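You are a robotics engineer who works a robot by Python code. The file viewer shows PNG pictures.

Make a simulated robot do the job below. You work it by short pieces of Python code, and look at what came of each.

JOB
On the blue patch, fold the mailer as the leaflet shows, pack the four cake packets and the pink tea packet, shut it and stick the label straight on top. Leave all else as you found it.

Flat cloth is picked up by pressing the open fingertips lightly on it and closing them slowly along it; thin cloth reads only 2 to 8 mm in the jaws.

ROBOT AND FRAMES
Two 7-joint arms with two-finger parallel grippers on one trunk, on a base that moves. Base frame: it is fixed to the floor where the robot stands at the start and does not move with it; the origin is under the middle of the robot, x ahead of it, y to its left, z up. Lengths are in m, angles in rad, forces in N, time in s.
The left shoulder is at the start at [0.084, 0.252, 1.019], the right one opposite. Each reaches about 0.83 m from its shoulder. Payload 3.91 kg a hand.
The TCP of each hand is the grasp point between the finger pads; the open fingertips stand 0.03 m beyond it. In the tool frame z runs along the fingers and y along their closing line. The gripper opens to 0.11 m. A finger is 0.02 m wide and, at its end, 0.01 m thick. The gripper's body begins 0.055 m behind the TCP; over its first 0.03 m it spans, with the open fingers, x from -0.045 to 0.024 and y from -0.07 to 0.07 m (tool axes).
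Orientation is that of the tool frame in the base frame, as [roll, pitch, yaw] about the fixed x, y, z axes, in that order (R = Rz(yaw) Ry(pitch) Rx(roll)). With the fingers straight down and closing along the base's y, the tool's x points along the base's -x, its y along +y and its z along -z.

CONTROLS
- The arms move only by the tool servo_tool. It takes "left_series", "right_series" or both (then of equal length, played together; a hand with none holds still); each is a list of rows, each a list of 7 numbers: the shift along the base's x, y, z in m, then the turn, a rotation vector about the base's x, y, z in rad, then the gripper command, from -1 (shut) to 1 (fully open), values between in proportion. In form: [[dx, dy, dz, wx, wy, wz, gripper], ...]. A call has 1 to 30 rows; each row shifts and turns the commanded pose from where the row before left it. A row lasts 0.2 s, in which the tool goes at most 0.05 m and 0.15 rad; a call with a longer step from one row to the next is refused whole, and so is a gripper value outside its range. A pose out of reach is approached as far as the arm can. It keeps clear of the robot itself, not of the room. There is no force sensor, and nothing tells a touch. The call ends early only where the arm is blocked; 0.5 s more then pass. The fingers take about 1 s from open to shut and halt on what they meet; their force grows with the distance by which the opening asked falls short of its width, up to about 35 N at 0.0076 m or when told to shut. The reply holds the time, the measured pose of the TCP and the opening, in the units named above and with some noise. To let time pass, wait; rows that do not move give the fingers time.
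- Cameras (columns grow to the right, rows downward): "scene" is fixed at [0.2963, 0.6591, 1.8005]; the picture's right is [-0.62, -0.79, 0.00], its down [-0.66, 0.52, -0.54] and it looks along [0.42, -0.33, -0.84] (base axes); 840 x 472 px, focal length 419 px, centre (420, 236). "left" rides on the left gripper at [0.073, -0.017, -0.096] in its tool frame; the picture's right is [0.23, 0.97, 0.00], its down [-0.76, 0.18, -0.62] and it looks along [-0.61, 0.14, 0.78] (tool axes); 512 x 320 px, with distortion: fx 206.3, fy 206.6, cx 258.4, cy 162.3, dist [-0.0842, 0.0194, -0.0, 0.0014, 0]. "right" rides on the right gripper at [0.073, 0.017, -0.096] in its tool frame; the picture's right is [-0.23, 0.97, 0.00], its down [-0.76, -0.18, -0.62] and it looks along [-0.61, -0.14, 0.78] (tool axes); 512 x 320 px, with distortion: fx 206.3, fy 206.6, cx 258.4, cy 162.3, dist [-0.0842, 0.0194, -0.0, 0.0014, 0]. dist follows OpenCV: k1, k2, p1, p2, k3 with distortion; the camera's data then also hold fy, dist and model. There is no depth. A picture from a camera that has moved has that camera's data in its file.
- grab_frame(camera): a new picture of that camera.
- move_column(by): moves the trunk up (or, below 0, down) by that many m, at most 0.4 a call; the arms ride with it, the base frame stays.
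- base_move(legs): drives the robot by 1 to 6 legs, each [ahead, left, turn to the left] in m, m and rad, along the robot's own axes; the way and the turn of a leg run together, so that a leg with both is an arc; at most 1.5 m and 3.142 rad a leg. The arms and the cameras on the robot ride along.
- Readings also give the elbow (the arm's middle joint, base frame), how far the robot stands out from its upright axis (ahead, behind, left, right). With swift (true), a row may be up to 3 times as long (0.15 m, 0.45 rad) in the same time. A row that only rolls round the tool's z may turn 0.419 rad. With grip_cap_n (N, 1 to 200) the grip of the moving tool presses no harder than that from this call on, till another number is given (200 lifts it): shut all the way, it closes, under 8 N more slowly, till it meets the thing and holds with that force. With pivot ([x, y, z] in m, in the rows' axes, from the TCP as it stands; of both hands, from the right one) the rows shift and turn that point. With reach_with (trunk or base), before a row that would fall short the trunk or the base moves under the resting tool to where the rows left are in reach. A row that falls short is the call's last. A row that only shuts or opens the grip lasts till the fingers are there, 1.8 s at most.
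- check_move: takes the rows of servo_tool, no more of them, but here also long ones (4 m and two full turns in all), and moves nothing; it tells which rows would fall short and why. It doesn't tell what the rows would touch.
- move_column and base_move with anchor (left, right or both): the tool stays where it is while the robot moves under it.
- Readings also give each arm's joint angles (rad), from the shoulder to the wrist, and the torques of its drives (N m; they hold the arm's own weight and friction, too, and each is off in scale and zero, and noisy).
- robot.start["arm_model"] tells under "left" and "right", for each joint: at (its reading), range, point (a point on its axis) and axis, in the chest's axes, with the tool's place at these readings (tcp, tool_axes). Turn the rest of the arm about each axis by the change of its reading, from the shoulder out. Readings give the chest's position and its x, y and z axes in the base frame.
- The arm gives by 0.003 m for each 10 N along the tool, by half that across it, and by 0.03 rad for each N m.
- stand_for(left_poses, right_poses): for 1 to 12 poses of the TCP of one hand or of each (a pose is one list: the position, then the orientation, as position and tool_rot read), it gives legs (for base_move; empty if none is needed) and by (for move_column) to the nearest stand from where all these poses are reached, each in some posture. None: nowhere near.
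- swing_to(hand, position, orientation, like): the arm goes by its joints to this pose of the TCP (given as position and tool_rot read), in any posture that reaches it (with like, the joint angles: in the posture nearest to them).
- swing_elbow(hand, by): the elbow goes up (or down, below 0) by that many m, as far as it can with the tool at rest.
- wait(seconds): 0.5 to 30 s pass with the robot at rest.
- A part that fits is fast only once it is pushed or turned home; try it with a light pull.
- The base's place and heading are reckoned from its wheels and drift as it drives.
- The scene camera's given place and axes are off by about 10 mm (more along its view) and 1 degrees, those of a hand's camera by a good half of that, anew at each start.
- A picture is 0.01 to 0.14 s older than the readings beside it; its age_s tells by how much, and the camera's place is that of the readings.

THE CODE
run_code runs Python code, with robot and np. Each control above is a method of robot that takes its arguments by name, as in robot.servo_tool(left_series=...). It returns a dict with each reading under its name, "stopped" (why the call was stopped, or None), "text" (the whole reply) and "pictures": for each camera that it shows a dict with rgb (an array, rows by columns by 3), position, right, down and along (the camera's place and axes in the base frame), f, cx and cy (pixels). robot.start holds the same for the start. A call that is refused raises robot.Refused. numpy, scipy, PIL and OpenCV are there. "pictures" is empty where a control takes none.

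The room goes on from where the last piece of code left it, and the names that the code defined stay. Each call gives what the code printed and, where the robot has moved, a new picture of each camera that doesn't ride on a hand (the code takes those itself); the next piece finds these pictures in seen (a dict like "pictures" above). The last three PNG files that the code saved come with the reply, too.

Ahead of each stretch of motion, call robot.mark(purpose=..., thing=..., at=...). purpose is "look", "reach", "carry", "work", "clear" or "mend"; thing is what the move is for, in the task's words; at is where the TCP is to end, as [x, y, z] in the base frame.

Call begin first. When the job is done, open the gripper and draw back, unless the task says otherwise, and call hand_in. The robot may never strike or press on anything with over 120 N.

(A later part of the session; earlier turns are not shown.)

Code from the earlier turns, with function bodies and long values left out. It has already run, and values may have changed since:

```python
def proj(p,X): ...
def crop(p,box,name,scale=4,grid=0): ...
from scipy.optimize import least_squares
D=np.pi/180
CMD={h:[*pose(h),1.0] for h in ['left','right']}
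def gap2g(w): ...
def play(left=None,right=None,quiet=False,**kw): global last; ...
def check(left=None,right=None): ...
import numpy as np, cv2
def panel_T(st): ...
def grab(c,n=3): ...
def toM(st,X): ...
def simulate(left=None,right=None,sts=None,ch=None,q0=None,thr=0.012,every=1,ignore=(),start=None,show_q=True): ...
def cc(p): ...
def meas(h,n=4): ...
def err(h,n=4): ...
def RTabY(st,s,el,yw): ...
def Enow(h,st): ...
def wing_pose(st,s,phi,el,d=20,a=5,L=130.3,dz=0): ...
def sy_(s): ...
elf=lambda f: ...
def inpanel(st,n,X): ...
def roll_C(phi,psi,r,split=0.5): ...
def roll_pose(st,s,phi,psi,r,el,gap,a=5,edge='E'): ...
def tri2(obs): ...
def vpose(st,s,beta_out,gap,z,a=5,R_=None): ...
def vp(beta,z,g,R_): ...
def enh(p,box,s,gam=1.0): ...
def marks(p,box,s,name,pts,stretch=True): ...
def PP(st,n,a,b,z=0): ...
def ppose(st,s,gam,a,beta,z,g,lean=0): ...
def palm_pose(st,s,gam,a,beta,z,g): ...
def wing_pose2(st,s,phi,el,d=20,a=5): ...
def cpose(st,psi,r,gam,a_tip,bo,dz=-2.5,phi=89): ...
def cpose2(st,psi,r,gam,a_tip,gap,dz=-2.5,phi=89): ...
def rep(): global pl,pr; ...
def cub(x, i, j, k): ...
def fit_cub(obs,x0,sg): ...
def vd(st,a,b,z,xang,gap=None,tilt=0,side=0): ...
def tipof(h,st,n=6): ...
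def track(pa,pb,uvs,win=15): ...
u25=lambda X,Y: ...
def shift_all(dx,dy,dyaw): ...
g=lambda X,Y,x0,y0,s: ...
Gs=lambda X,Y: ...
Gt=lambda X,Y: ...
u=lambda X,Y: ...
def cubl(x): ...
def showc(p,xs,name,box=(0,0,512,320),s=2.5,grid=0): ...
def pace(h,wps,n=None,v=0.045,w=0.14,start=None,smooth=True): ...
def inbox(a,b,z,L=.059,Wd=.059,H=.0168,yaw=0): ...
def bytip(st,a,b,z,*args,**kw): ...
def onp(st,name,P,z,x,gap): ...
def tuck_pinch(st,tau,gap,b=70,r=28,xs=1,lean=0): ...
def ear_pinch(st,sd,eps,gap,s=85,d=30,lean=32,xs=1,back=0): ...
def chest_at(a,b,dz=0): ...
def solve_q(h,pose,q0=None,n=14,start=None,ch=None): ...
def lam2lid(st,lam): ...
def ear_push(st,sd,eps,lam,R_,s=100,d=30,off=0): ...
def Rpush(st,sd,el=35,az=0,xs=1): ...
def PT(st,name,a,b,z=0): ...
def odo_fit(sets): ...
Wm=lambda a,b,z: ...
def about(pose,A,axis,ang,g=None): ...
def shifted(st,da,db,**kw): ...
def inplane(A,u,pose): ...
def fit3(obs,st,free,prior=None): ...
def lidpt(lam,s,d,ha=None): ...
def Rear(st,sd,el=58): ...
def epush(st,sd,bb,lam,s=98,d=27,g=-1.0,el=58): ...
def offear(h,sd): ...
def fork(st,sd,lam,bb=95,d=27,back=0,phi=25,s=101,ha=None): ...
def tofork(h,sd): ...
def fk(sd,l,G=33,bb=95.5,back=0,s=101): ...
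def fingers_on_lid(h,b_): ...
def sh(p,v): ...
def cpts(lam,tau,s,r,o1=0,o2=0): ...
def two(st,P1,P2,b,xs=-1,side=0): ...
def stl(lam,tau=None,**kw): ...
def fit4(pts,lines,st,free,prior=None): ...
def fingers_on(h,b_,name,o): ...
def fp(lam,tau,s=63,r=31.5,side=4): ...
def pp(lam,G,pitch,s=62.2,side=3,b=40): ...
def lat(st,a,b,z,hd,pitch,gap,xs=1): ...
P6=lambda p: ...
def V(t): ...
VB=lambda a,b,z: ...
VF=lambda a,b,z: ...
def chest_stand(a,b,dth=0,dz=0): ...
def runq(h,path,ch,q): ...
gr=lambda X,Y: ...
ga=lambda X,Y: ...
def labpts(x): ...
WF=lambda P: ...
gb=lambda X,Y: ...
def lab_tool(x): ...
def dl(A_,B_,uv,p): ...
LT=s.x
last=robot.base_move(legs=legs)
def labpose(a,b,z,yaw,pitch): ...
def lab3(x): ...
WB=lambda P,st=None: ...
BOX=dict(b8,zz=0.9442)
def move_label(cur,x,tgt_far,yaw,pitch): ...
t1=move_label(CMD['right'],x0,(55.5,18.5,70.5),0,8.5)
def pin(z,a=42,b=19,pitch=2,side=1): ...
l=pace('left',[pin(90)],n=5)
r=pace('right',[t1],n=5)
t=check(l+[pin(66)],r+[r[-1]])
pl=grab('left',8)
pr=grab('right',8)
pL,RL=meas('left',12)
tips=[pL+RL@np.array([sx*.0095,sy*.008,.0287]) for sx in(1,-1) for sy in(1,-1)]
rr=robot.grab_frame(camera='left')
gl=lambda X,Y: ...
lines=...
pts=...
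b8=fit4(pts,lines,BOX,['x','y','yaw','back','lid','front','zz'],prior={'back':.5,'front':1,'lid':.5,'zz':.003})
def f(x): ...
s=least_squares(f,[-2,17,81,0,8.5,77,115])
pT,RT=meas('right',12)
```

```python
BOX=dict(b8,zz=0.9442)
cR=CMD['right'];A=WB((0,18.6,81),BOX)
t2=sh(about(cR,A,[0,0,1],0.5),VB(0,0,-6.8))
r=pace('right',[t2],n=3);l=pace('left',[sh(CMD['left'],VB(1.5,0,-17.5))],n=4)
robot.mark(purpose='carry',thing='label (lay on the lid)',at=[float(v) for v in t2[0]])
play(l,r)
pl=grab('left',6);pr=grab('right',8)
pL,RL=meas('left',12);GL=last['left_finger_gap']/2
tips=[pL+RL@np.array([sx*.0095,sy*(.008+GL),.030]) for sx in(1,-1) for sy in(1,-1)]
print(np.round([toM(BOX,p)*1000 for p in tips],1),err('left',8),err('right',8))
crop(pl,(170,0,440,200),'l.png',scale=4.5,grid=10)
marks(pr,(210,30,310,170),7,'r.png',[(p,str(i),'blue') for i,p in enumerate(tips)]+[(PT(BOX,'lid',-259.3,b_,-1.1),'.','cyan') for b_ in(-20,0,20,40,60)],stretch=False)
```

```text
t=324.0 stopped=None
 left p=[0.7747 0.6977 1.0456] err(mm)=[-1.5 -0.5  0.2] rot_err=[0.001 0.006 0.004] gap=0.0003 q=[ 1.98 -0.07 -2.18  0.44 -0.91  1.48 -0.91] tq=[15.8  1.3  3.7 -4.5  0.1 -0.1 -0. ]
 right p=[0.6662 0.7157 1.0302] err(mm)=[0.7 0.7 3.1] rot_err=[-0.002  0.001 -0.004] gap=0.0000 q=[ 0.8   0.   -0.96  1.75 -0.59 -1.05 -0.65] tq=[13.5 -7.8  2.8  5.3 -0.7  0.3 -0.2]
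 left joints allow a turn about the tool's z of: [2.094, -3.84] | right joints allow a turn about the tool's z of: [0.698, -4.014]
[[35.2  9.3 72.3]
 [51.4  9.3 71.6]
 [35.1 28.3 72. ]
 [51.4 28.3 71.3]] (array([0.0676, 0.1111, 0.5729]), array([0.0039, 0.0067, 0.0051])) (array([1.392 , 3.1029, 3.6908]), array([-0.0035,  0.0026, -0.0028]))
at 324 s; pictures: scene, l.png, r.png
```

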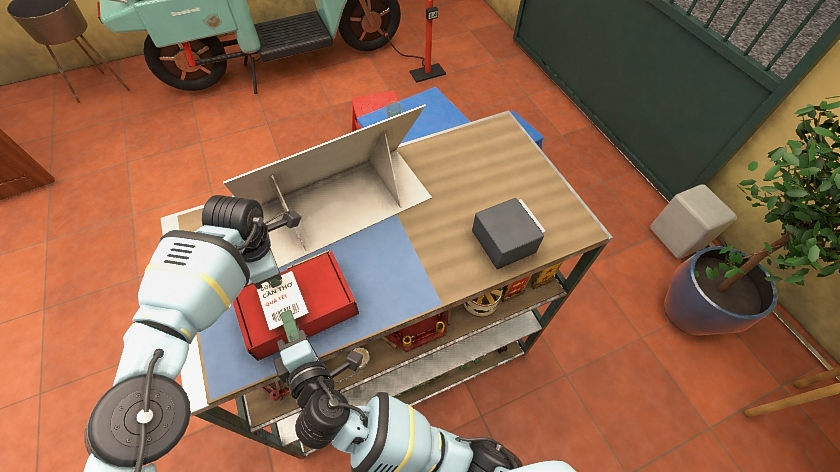

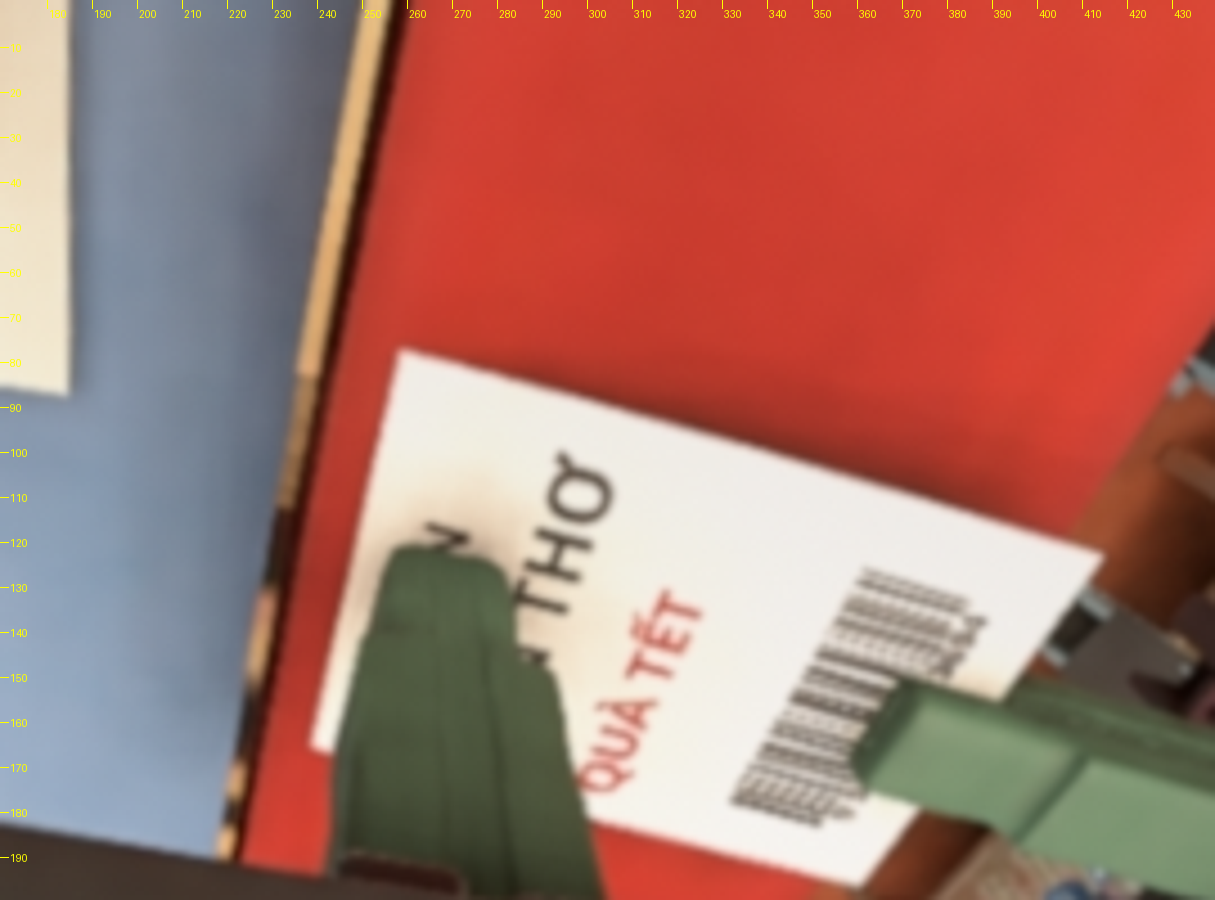

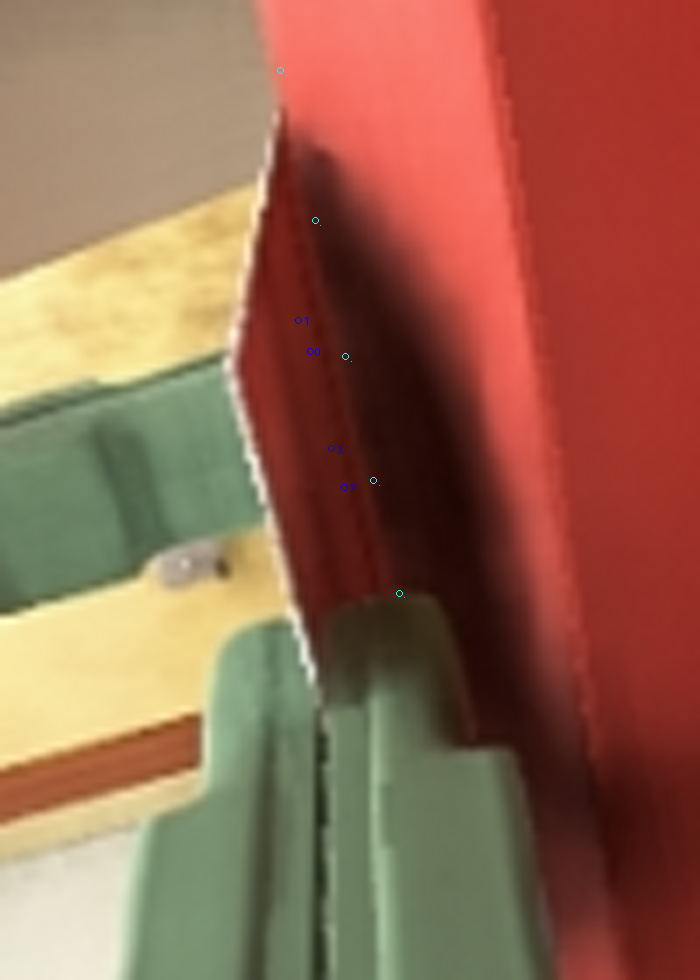

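```python
e0=err('left',20);er0=err('right',20)
cL=CMD['left'];l=[sh(cL,VB(0,0,-2)),sh(cL,VB(0,0,-3.6))]
robot.mark(purpose='work',thing='label (hold its far end on the lid)',at=[float(v) for v in l[-1][0]])
play(l,None)
e1=err('left',20);er1=err('right',20);print(e1[0]-e0[0],e1[1]-e0[1],er1[0]-er0[0],er1[1]-er0[1])
pl=grab('left',6);pr=grab('right',8)
crop(pl,(170,0,440,200),'l.png',scale=4.5,grid=10)
marks(pr,(210,30,310,170),7,'r.png',[(PT(BOX,'lid',-259.3,b_,-1.1),'.','cyan') for b_ in(-20,0,20,40,60)],stretch=False)
print(tipof('left',BOX,12))
```

```text
t=324.7 stopped=None
 left p=[0.7743 0.6981 1.0432] err(mm)=[-1.9 -0.1  1.4] rot_err=[0.001 0.006 0.004] gap=0.0003 q=[ 1.97 -0.07 -2.18  0.44 -0.91  1.47 -0.91] tq=[14.4  1.6  3.1 -3.7  0.  -0.2 -0. ]
 right p=[0.6661 0.7156 1.0302] err(mm)=[0.6 0.6 3.1] rot_err=[-0.002  0.003 -0.004] gap=0.0000 q=[ 0.8   0.   -0.96  1.75 -0.59 -1.05 -0.65] tq=[14.1 -8.1  2.9  5.  -0.9  0.5 -0.2]
 left joints allow a turn about the tool's z of: [2.094, -3.84]
[-1.7691  0.0006  1.9684] [-0.0029 -0.0022  0.0024] [-0.1116  0.0247 -0.0607] [0.0004 0.0008 0.0002]
[41.6 18.4 70.1]
at 325 s; pictures: scene, l.png, r.png
```

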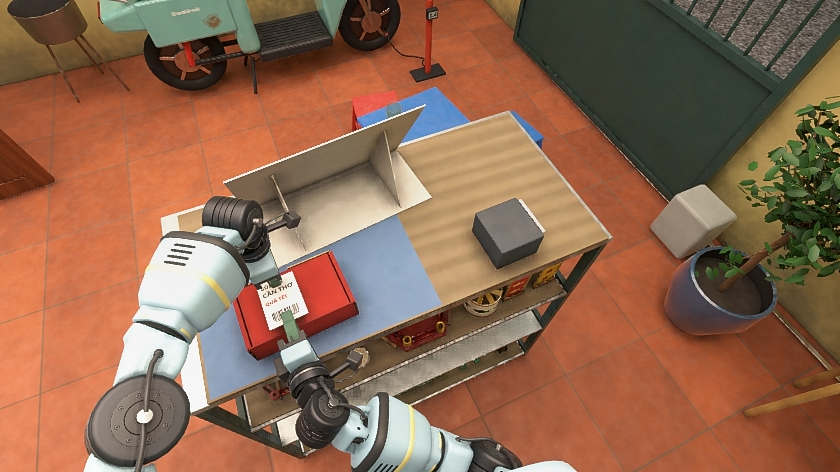

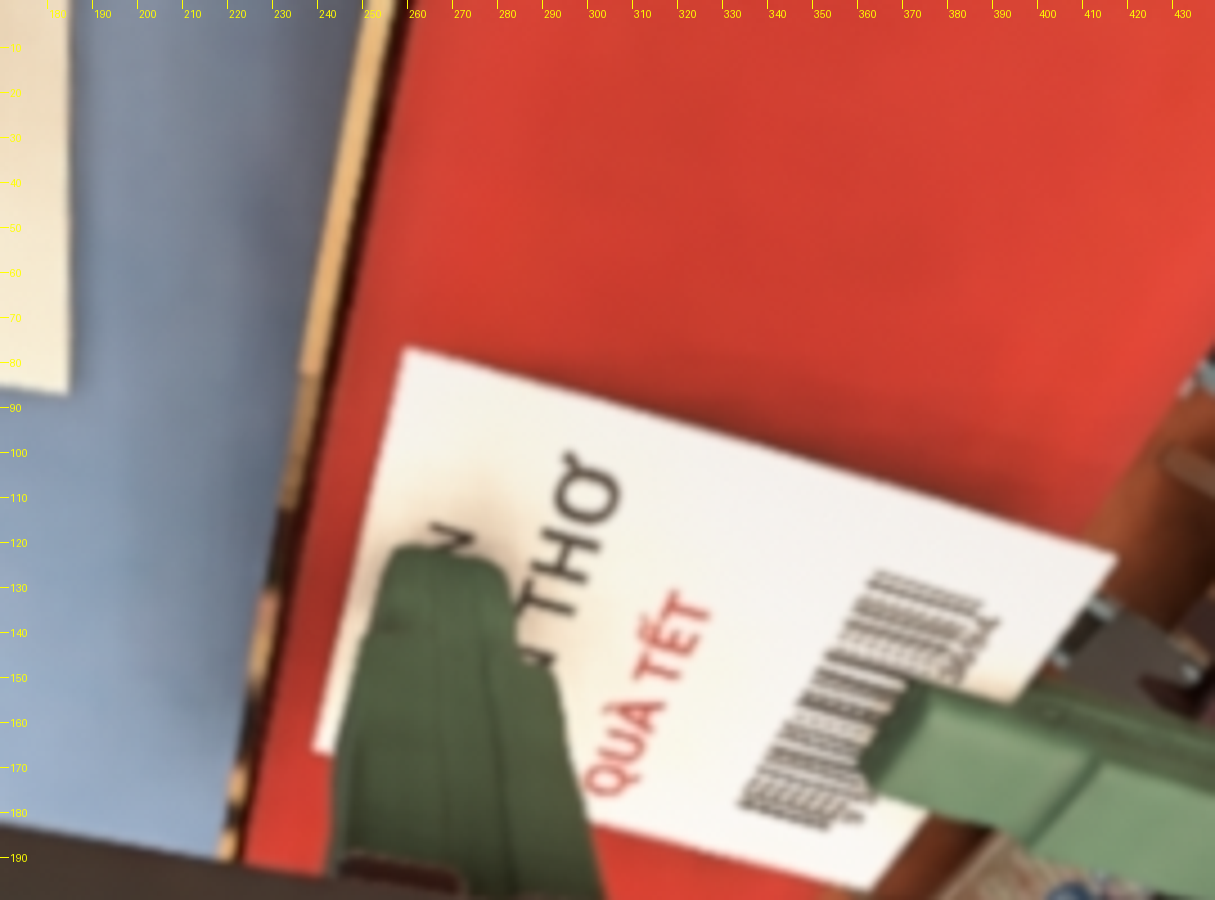

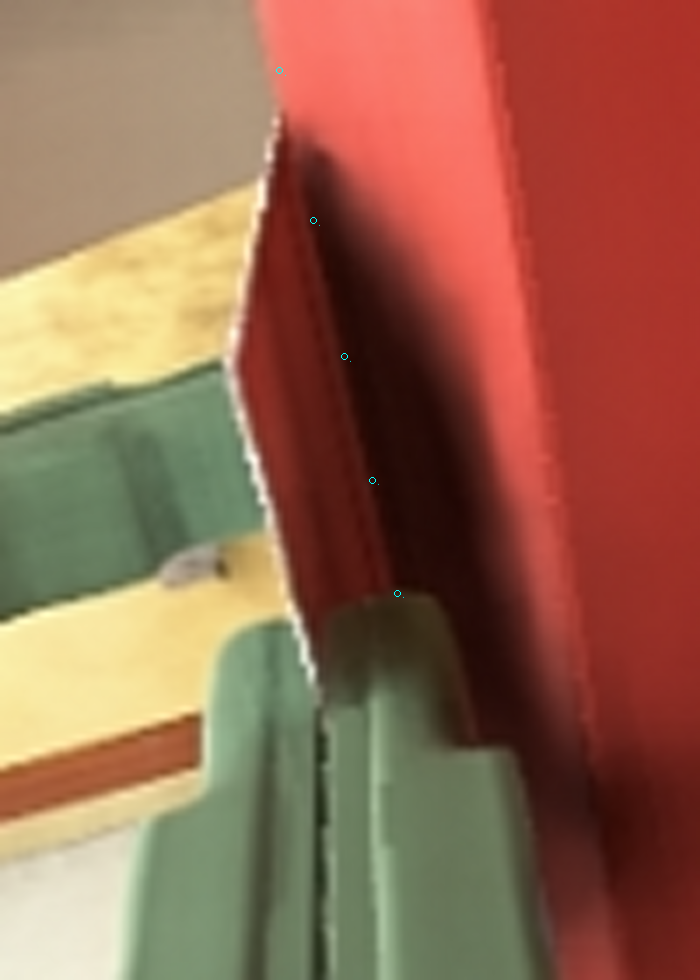

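```python
cL=CMD['left'];cR=CMD['right'];g5=gap2g(0.0052)
robot.mark(purpose='clear',thing='label (right fingers let go)',at=[float(v) for v in cR[0]-cR[1][:,2]*0.03])
play([sh(cL,VB(0,0,-1.2)),sh(cL,VB(0,0,-2.0)),sh(cL,VB(0,0,-2.2)),sh(cL,VB(0,0,-2.2))],[cR,[cR[0],cR[1],g5],[cR[0],cR[1],g5],[cR[0],cR[1],g5]],quiet=True)
print(last['right_finger_gap'],tipof('left',BOX,12),err('left',12)[0]-e0[0])
pa=grab('left',4);pra=grab('right',6)
play(None,[[cR[0]-cR[1][:,2]*d,cR[1],g5] for d in(0.003,0.007)])
pl=grab('left',6);pr=grab('right',8)
print(np.round(track(pa,pl,[gl(404,347),gl(600,490),gl(800,740),gl(330,330),gl(60,390)])-np.array([gl(404,347),gl(600,490),gl(800,740),gl(330,330),gl(60,390)]),1))
crop(pl,(170,0,440,200),'l.png',scale=4.5,grid=10);crop(pr,(210,30,310,170),'r.png',scale=7)
```

```text
0.0063 [41.6 18.6 67.1] [-1.6742  0.176   1.0934]
t=326.3 stopped=None
 left p=[0.7752 0.6988 1.0387] err(mm)=[-1.   0.6 -0.9] rot_err=[0.001 0.006 0.004] gap=0.0003 q=[ 1.96 -0.08 -2.18  0.43 -0.92  1.47 -0.92] tq=[14.7  0.9  3.1 -3.5  0.1 -0.1 -0. ]
 right p=[0.6584 0.7178 1.0312] err(mm)=[-0.3  1.6  3. ] rot_err=[-0.003  0.004 -0.003] gap=0.0062 q=[ 0.78  0.   -0.96  1.78 -0.59 -1.07 -0.66] tq=[13.3 -7.6  2.4  5.1 -0.8  0.4 -0.2]
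 right joints allow a turn about the tool's z of: [0.698, -4.014]
[[ 0.4 -0.2]
 [ 0.2 -0.1]
 [ 0.2  0.6]
 [-0.9  3.3]
 [-0.5 -0. ]]
at 326 s; pictures: scene, l.png, r.png
```

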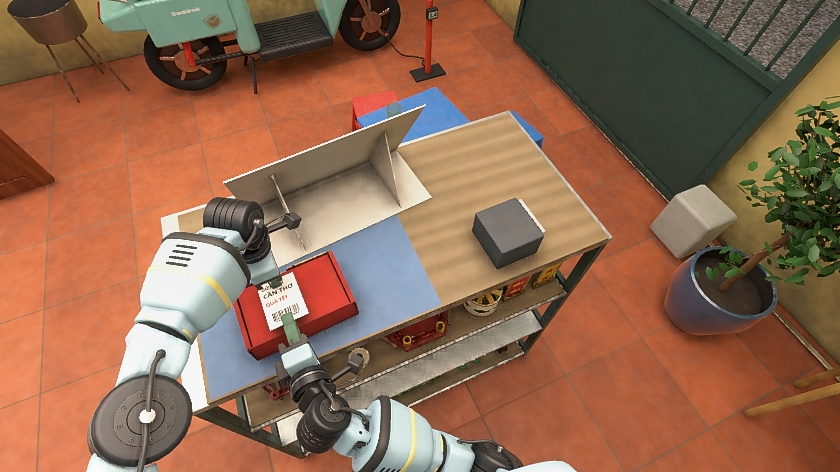

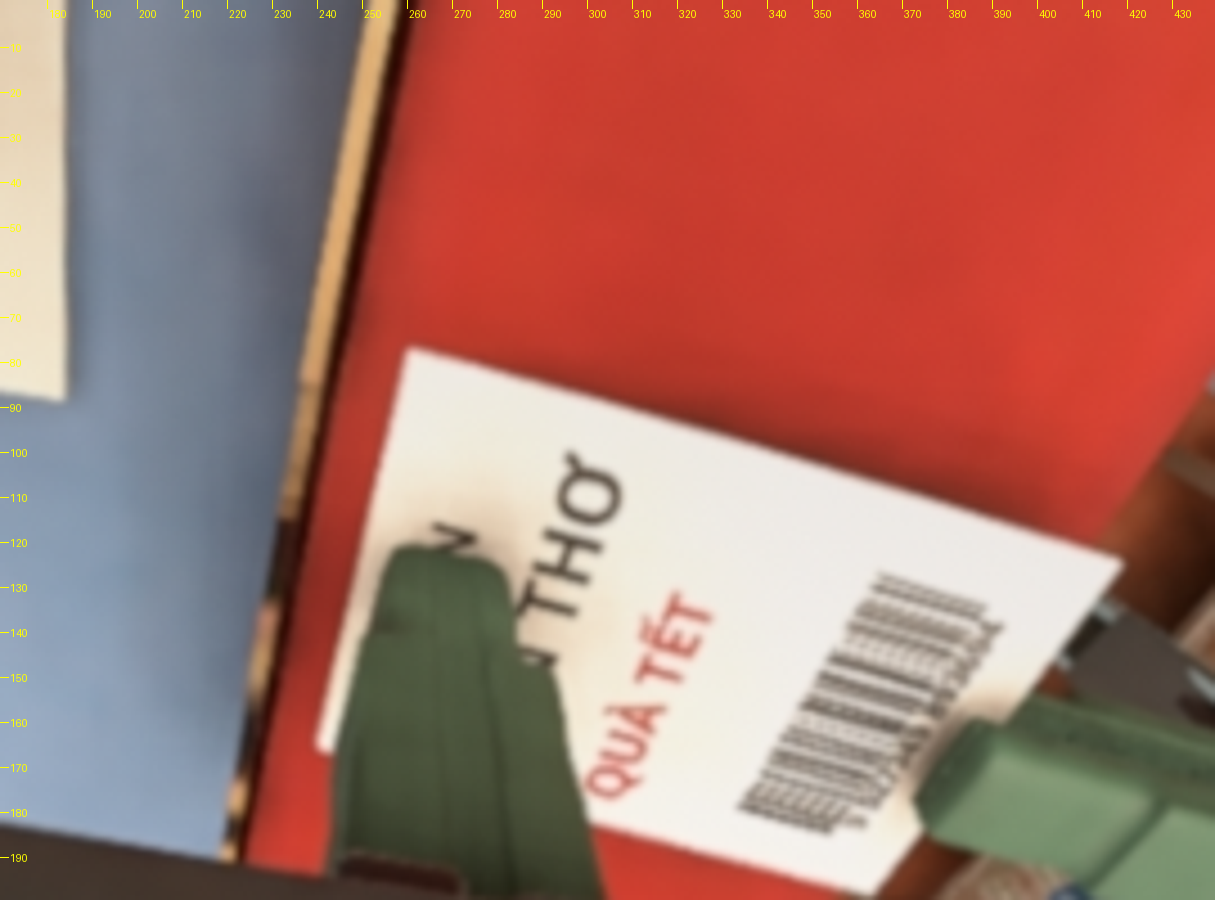

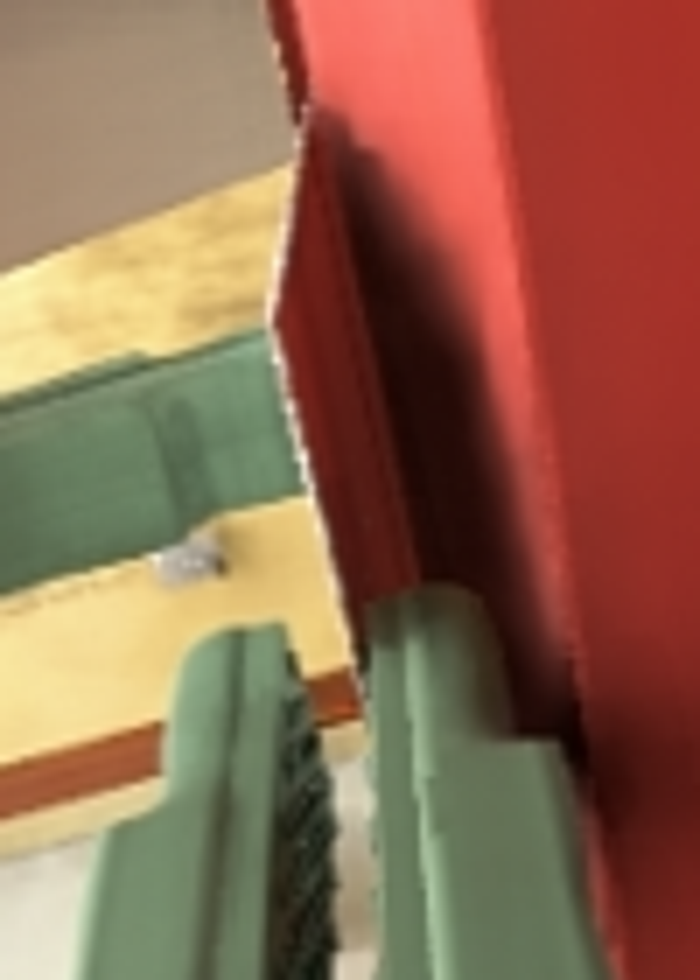

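```python
play(None,[[cR[0]-cR[1][:,2]*d,cR[1],g5] for d in(0.012,0.017,0.024,0.036)])
pl=grab('left',6);pr=grab('right',8)
crop(pl,(170,0,440,200),'l.png',scale=4.5,grid=10);crop(pr,(210,0,330,170),'r.png',scale=6)
print(tipof('left',BOX,12),err('left',12)[0]-e0[0])
```

```text
t=327.5 stopped=None
 left p=[0.7754 0.6987 1.04  ] err(mm)=[-0.8  0.5  0.4] rot_err=[0.001 0.006 0.004] gap=0.0003 q=[ 1.96 -0.08 -2.18  0.43 -0.92  1.47 -0.92] tq=[16.1  1.1  3.6 -3.9  0.1 -0.1 -0. ]
 right p=[0.6287 0.7213 1.0346] err(mm)=[-1.7  0.4  1.9] rot_err=[-0.003  0.004 -0.003] gap=0.0062 q=[ 0.74  0.03 -0.98  1.89 -0.61 -1.12 -0.69] tq=[12.2 -8.1  2.6  4.6 -0.9  0.4 -0.3]
 right joints allow a turn about the tool's z of: [0.698, -4.014]
[41.4 18.6 66.6] [-1.9594  0.1527  0.5741]
at 328 s; pictures: scene, l.png, r.png
```

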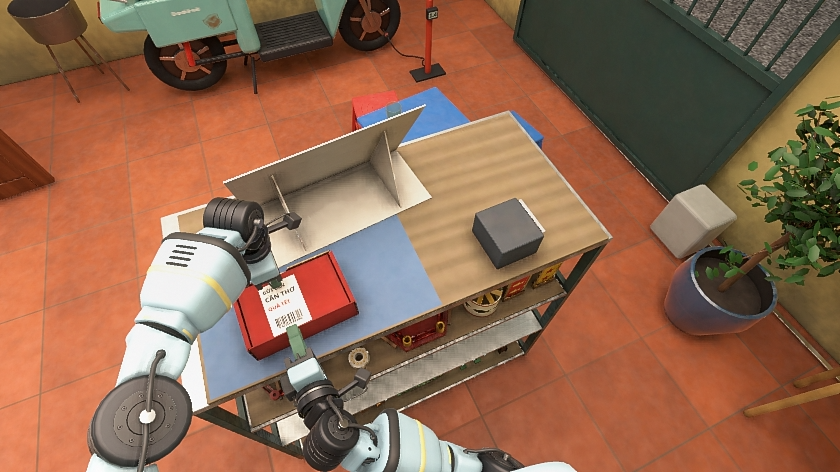

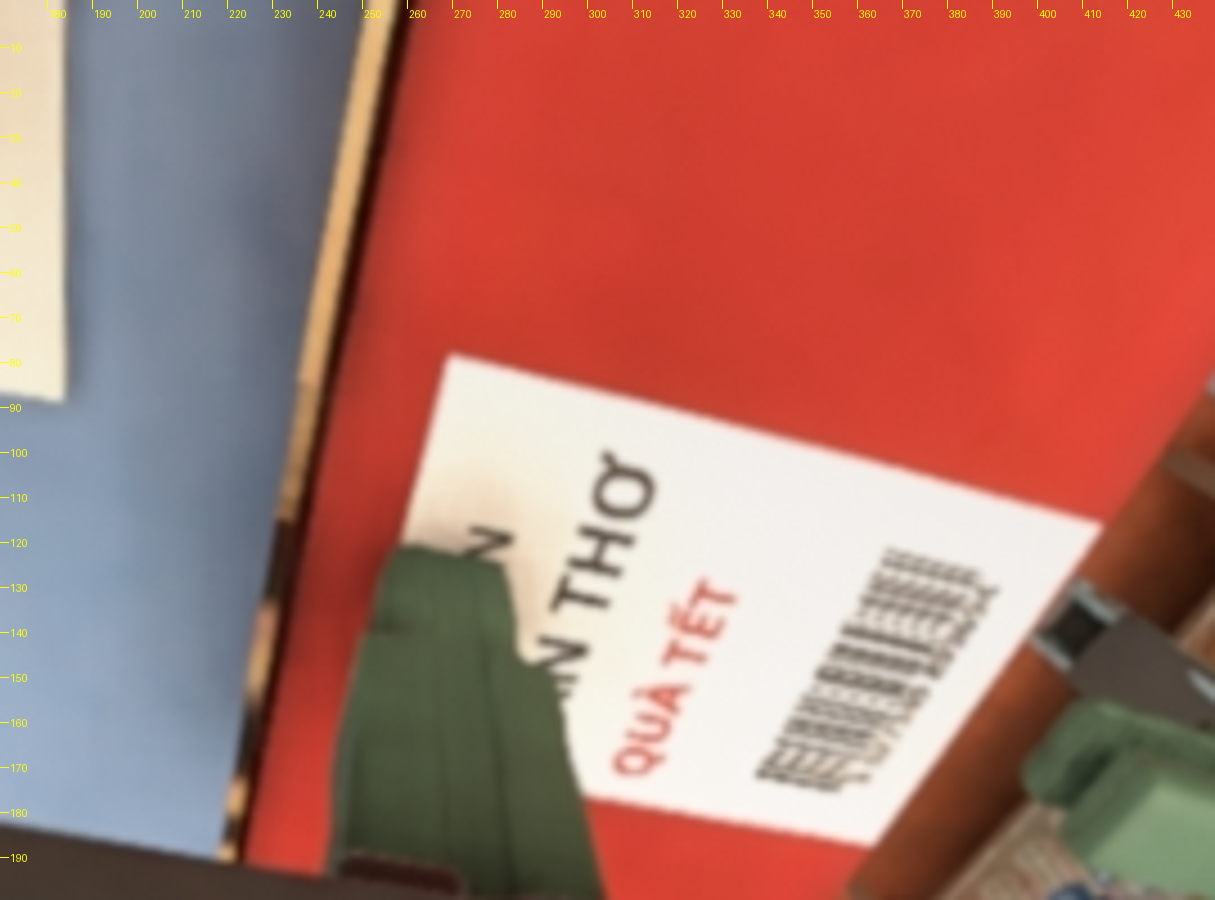

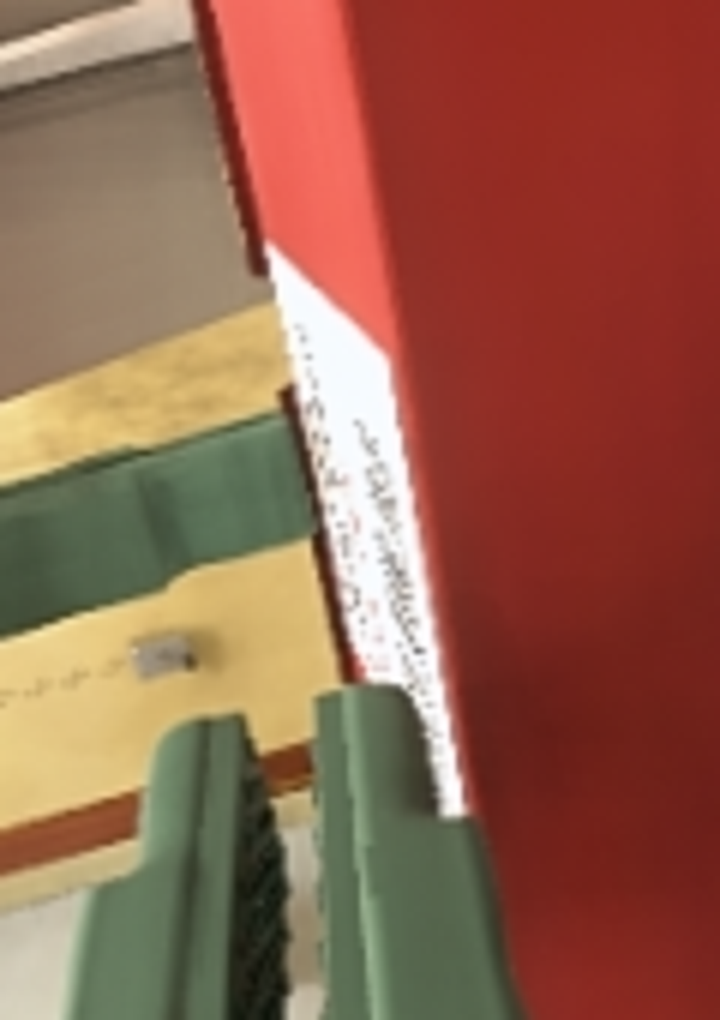

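```python
def fitbox(pl,front_l,hinge,fw,pts):
    lines=[(pl,'lid',(-259.3,-97,-1.1),(-259.3,97,-1.1),front_l),(pl,'lid',(-129.3,-97,-0.8),(-129.3,97,-0.8),hinge),(pl,'front',(128.1,-97,0),(128.1,97,0),fw)]
    return fit4(pts,lines,BOX,['x','y','yaw','back','lid','front','zz'],prior={'back':.5,'front':1,'lid':1.5,'zz':.001})
b8=fitbox(pl,[gl(411,10),gl(352,310),gl(292,610),gl(248,840)],[gl(1212,378),gl(1110,520),gl(848,885)],[gl(380,10),gl(312,360),gl(262,640),gl(227,840)],[(pl,'front',(128.1,-10.8,0),gl(309,381)),(pl,'front',(128.1,10.8,0),gl(288,521))])
def f(x):
    P=[PT(b8,'lid',-128.8-(p[0]+65.6),p[1],-1.5) for p in lab3([x[0],x[1],0,x[2],0,x[3],x[4]])]
    return np.r_[proj(cc(pl),P[0])[0]-gl(449,352),proj(cc(pl),P[3])[0]-gl(1104,526),proj(cc(pl),P[2])[0]-gl(874,848),dl(P[0],P[1],gl(401,540),pl),dl(P[1],P[2],gl(590,798),pl),dl(P[0],P[3],gl(780,438),pl),(x[3]-76)/2,(x[4]-114)/2]
s=least_squares(f,[-7,18,0,76,114]);print(np.round(s.x,2),np.round(s.fun,1),'near edge from hinge',s.x[0]-s.x[4]/2+65.6,'far margin',64.1-s.x[0]-s.x[4]/2)
pL,RL=meas('left',12);Rl,tl=panel_T(dict(b8,z=b8['zz']))['lid'];print(np.round(Rl.T@(pL+RL@np.array([0,0,.030])-tl)*1000+[128.8,0,0],1))
tips=[pL+RL@np.array([sx*.0095,sy*.008,.030]) for sx in(1,-1) for sy in(1,-1)]
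marks(pr,(235,45,285,105),14,'r.png',[(p,str(i),'blue') for i,p in enumerate(tips)]+[(p*[1,1,0]+[0,0,PT(b8,'lid',-128.8-107,19,-1.5)[2]],'l','cyan') for p in tips],stretch=False)
```

```text
res [ 0.   0.4 -0.7 -0.7  0.4 -0.2  0.   0.1 -0.3  0.1 -0.5 -0.1  0.3  0.2  0.4]
x=0.7278±0.0006, y=0.6869±0.00075, yaw=-0.1727±0.0049, back=90.11±0.45, lid=90.15±1.5, front=86.93±0.58, zz=0.9451±0.00067 | in BOX [-1.3 -0.2  0.9] yaw -0.20
[ -6.88  18.25  -0.23  75.64 114.45] [ 0.2  0.2  0.2  0.1 -0.3 -0.6 -0.2 -0.4  0.3 -0.2  0.2] near edge from hinge 1.4997002071172716 far margin 13.75454250296643
[-108.    18.9   -2. ]
at 328 s; pictures: r.png
```

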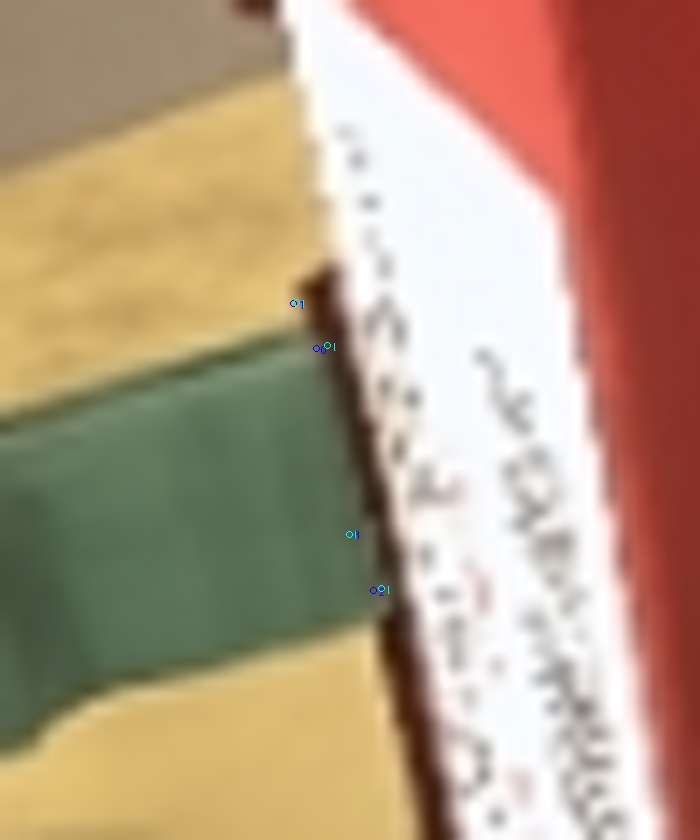

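```python
BOX=dict(b8,zz=0.9442)
cL=CMD['left'];pa=pl
robot.mark(purpose='mend',thing='label (centre it on the lid)',at=[float(v) for v in sh(cL,VB(6.5,0,-3))[0]])
play([sh(cL,VB(0,0,-2.8))],None,quiet=True)
p1=grab('left',4);pr1=grab('right',6);print(tipof('left',BOX,12),err('left',12)[0]-e0[0])
marks(pr1,(235,45,285,105),14,'r.png',[],stretch=False)
U=np.array([gl(449,352),gl(620,490),gl(880,670),gl(1104,526),gl(309,381),gl(60,398)])
print(np.round(track(pa,p1,U)-U,1))
```

```text
[44.5 19.3 62.8] [-0.0099  0.2104 -0.3627]
[[ 1.1  0.8]
 [ 1.3  1.1]
 [ 2.8  1.5]
 [ 2.2  1.1]
 [ 0.6  0.3]
 [-0.1  0.7]]
at 328 s; pictures: scene, r.png
```

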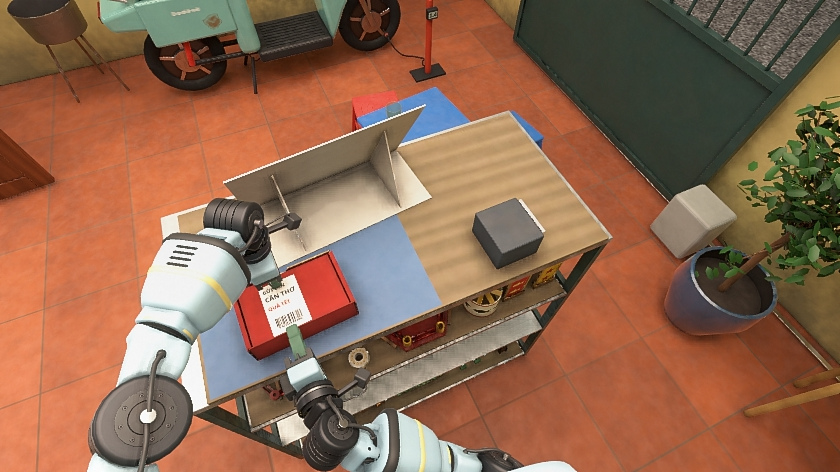

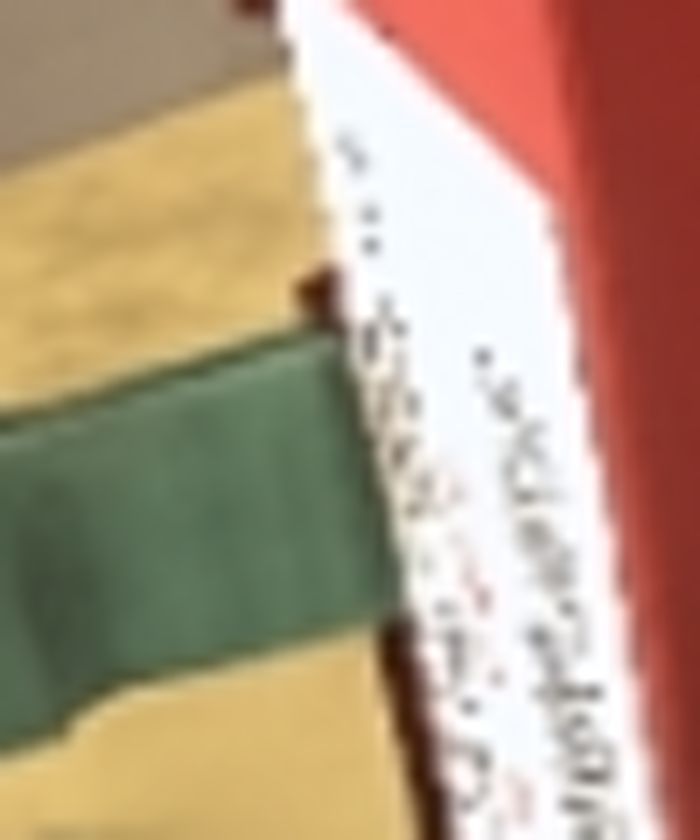

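```python
cL=CMD['left']
play([sh(cL,VB(3,0,-0.3)),sh(cL,VB(6,0,-0.4))],None,quiet=True)
pl=grab('left',6);pr=grab('right',6);print(tipof('left',BOX,12),err('left',12)[0]-e0[0])
U=np.array([gl(449,352),gl(620,490),gl(880,670),gl(1104,526),gl(309,381),gl(60,398)])
print(np.round(track(p1,pl,U)-U,1))
crop(pl,(170,0,440,200),'l.png',scale=4.5,grid=10);crop(pr,(210,0,330,170),'r.png',scale=6)
```

```text
[50.  18.4 64.5] [-0.6934 -0.5405  1.763 ]
[[7.  2.8]
 [6.1 2.1]
 [4.7 1.5]
 [4.4 2.1]
 [7.4 2. ]
 [5.3 1.5]]
at 329 s; pictures: scene, l.png, r.png
```

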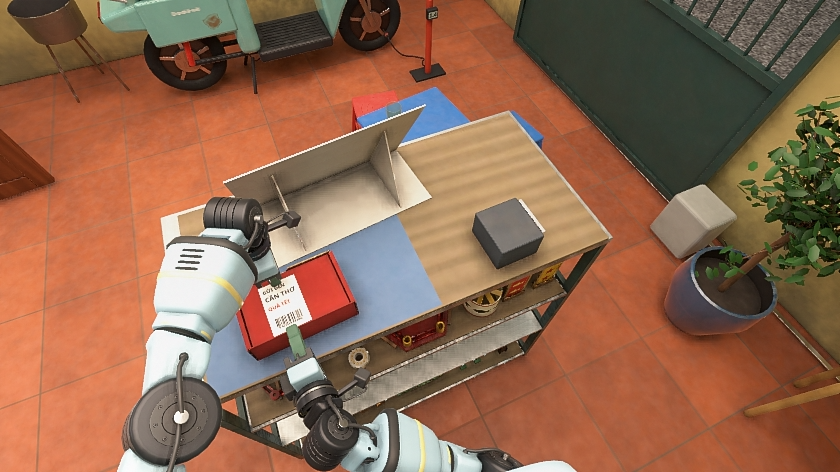

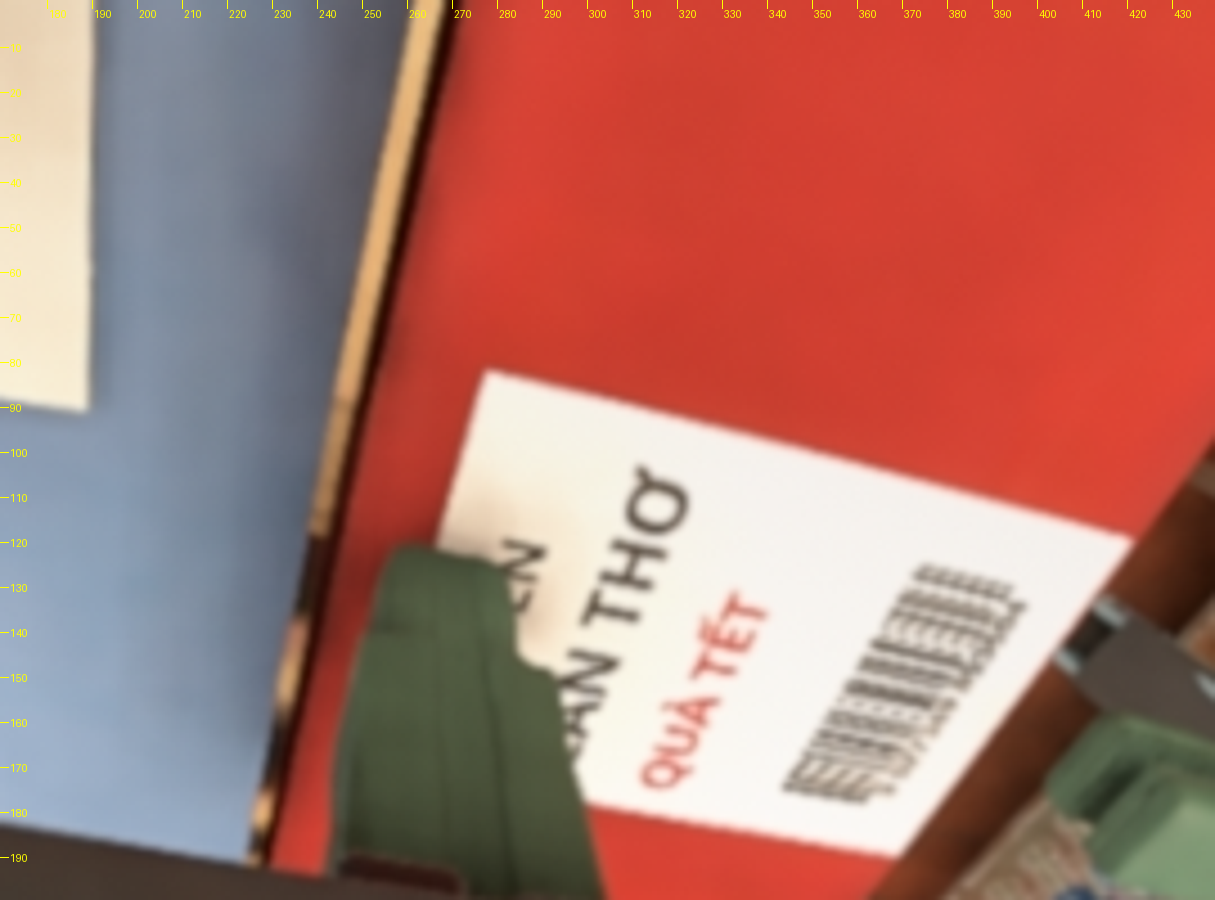

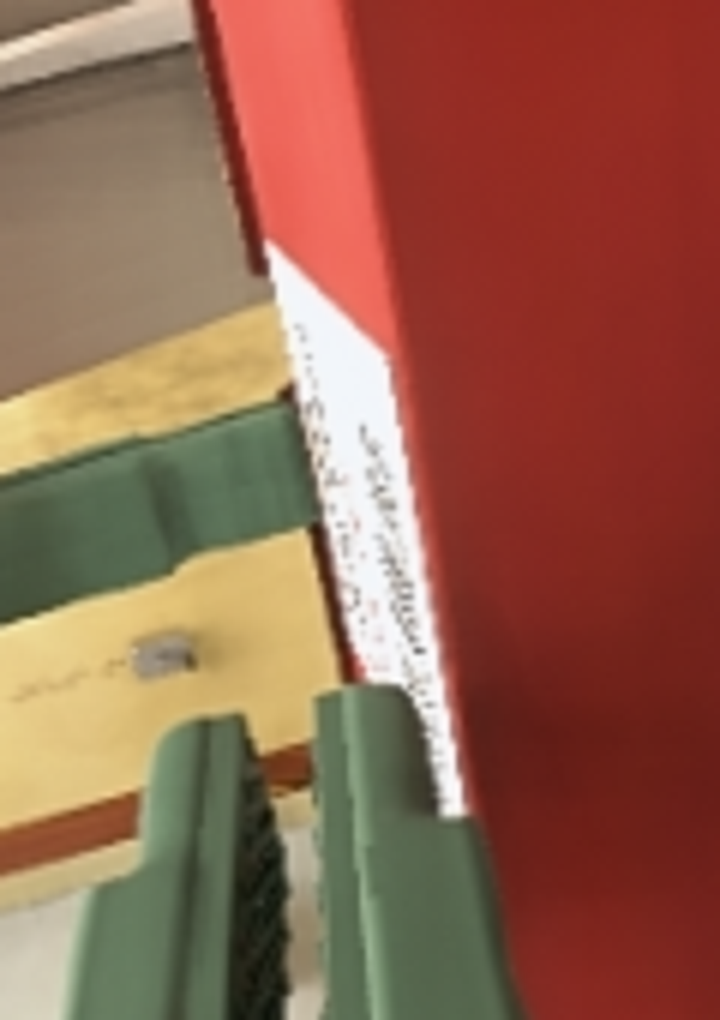

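```python
pref=pl
cL=CMD['left']
l=[sh(cL,VB(-12,0,5)),sh(cL,VB(-35,0,7)),sh(cL,VB(-54,0,5)),sh(cL,VB(-57,0,2)),sh(cL,VB(-57,0,0.3))]
simulate(l,None,BOX,thr=0.03)
robot.mark(purpose='work',thing='label (press on)',at=[float(v) for v in sh(cL,VB(-51,0,-4))[0]])
play(l,None,quiet=True)
pl=grab('left',8);pr=grab('right',8);print(tipof('left',BOX,16),err('left',16)[0]-e0[0],last['left_joint torques'])
crop(pl,(150,40,420,210),'l.png',scale=4.5,grid=10);crop(pr,(225,30,305,150),'r.png',scale=8,grid=10)
```

```text
('left', 'fingers', 'front') 20.5 mm @0
   ('left', 'fingers', 'lid') -1.8 mm @4
   ('left', 'fingers', 'tuck') 16.0 mm @0
   ('right', 'fingers', 'back') 11.2 mm @0
   ('right', 'fingers', 'lid') 11.2 mm @0
left q end [ 2.12  0.1  -2.2   0.99 -0.94  1.27 -0.65] margin [0.84 0.37 0.37 0.52 1.92 0.58 2.14] elbow [-0.199  0.4    0.358]
[-5.3 18.8 65.9] [ 1.0277 -0.4141  2.7745] [13.83, 0.41, 6.02, -3.77, 0.37, 0.19, -0.02]
at 331 s; pictures: scene, l.png, r.png
```

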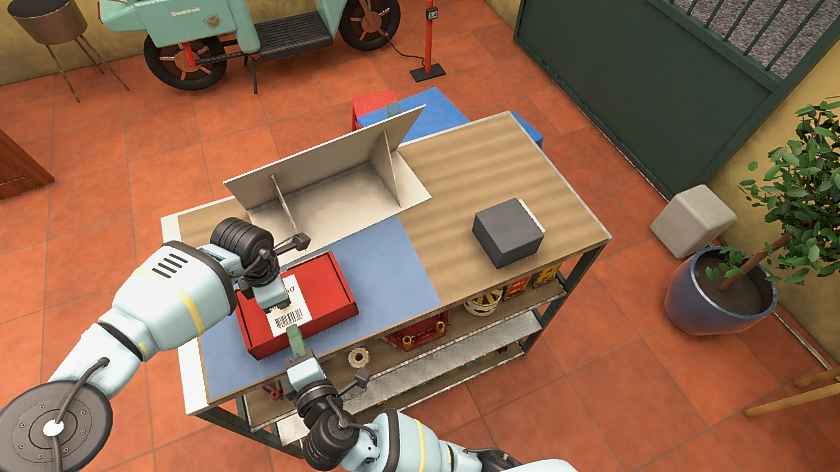

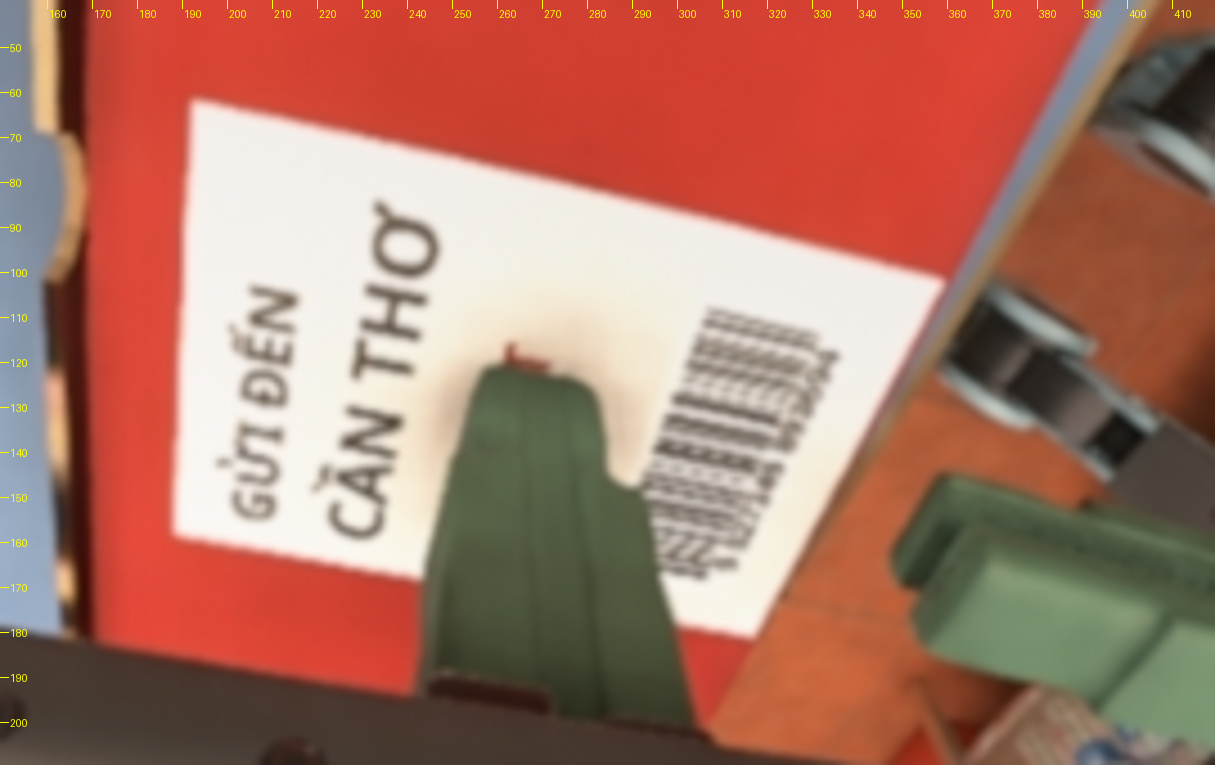

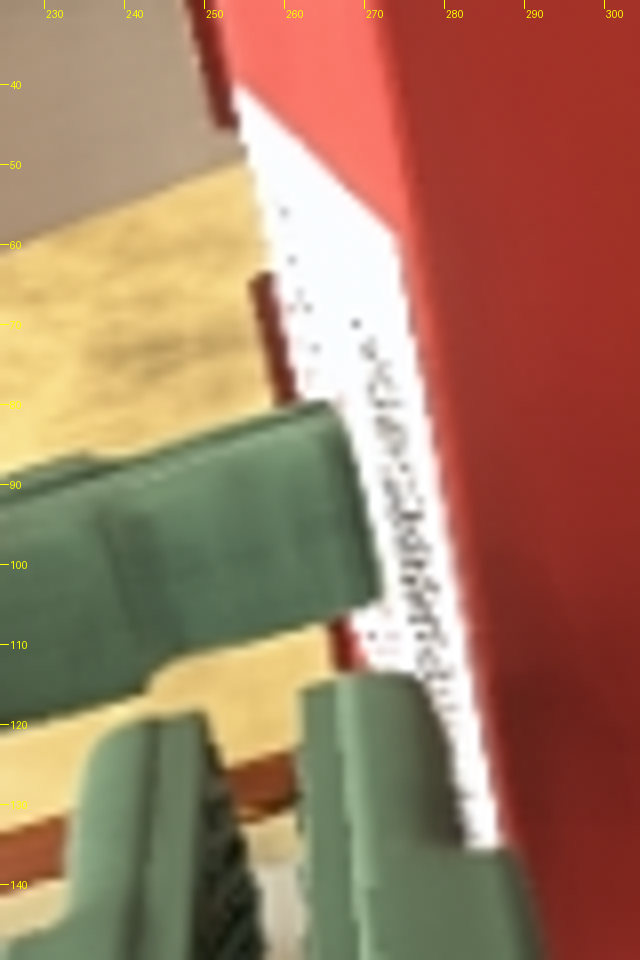

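```python
cL=CMD['left'];p1=pl;pr1=pr
play([sh(cL,VB(1,0,-0.8)),sh(cL,VB(3.5,0,-1.1)),sh(cL,VB(6.3,0,-1.3))],None,quiet=True)
pl=grab('left',8);pr=grab('right',8);print(tipof('left',BOX,16),err('left',16)[0]-e0[0],last['left_joint torques'])
g2=lambda X,Y:g(X,Y,150,40,4.5)
U=np.array([g2(192,100),g2(175,535),g2(400,240),g2(760,350),g2(47,132),g2(55,282),g2(1170,150)])
print(np.round(track(p1,pl,U)-U,1))
crop(pl,(150,40,420,210),'l.png',scale=4.5,grid=10);crop(pr,(225,30,305,150),'r.png',scale=8,grid=10)
```

```text
[-1.7 19.7 63.6] [-1.3807  0.8323  1.7804] [12.16, 0.56, 4.33, -4.04, -0.47, -0.56, -0.14]
[[ 2.4  0.1]
 [ 1.  -0. ]
 [ 2.1  0.6]
 [ 0.2  0.8]
 [ 2.3 -0.1]
 [ 1.7 -0.5]
 [ 0.7  0.4]]
at 332 s; pictures: scene, l.png, r.png
```

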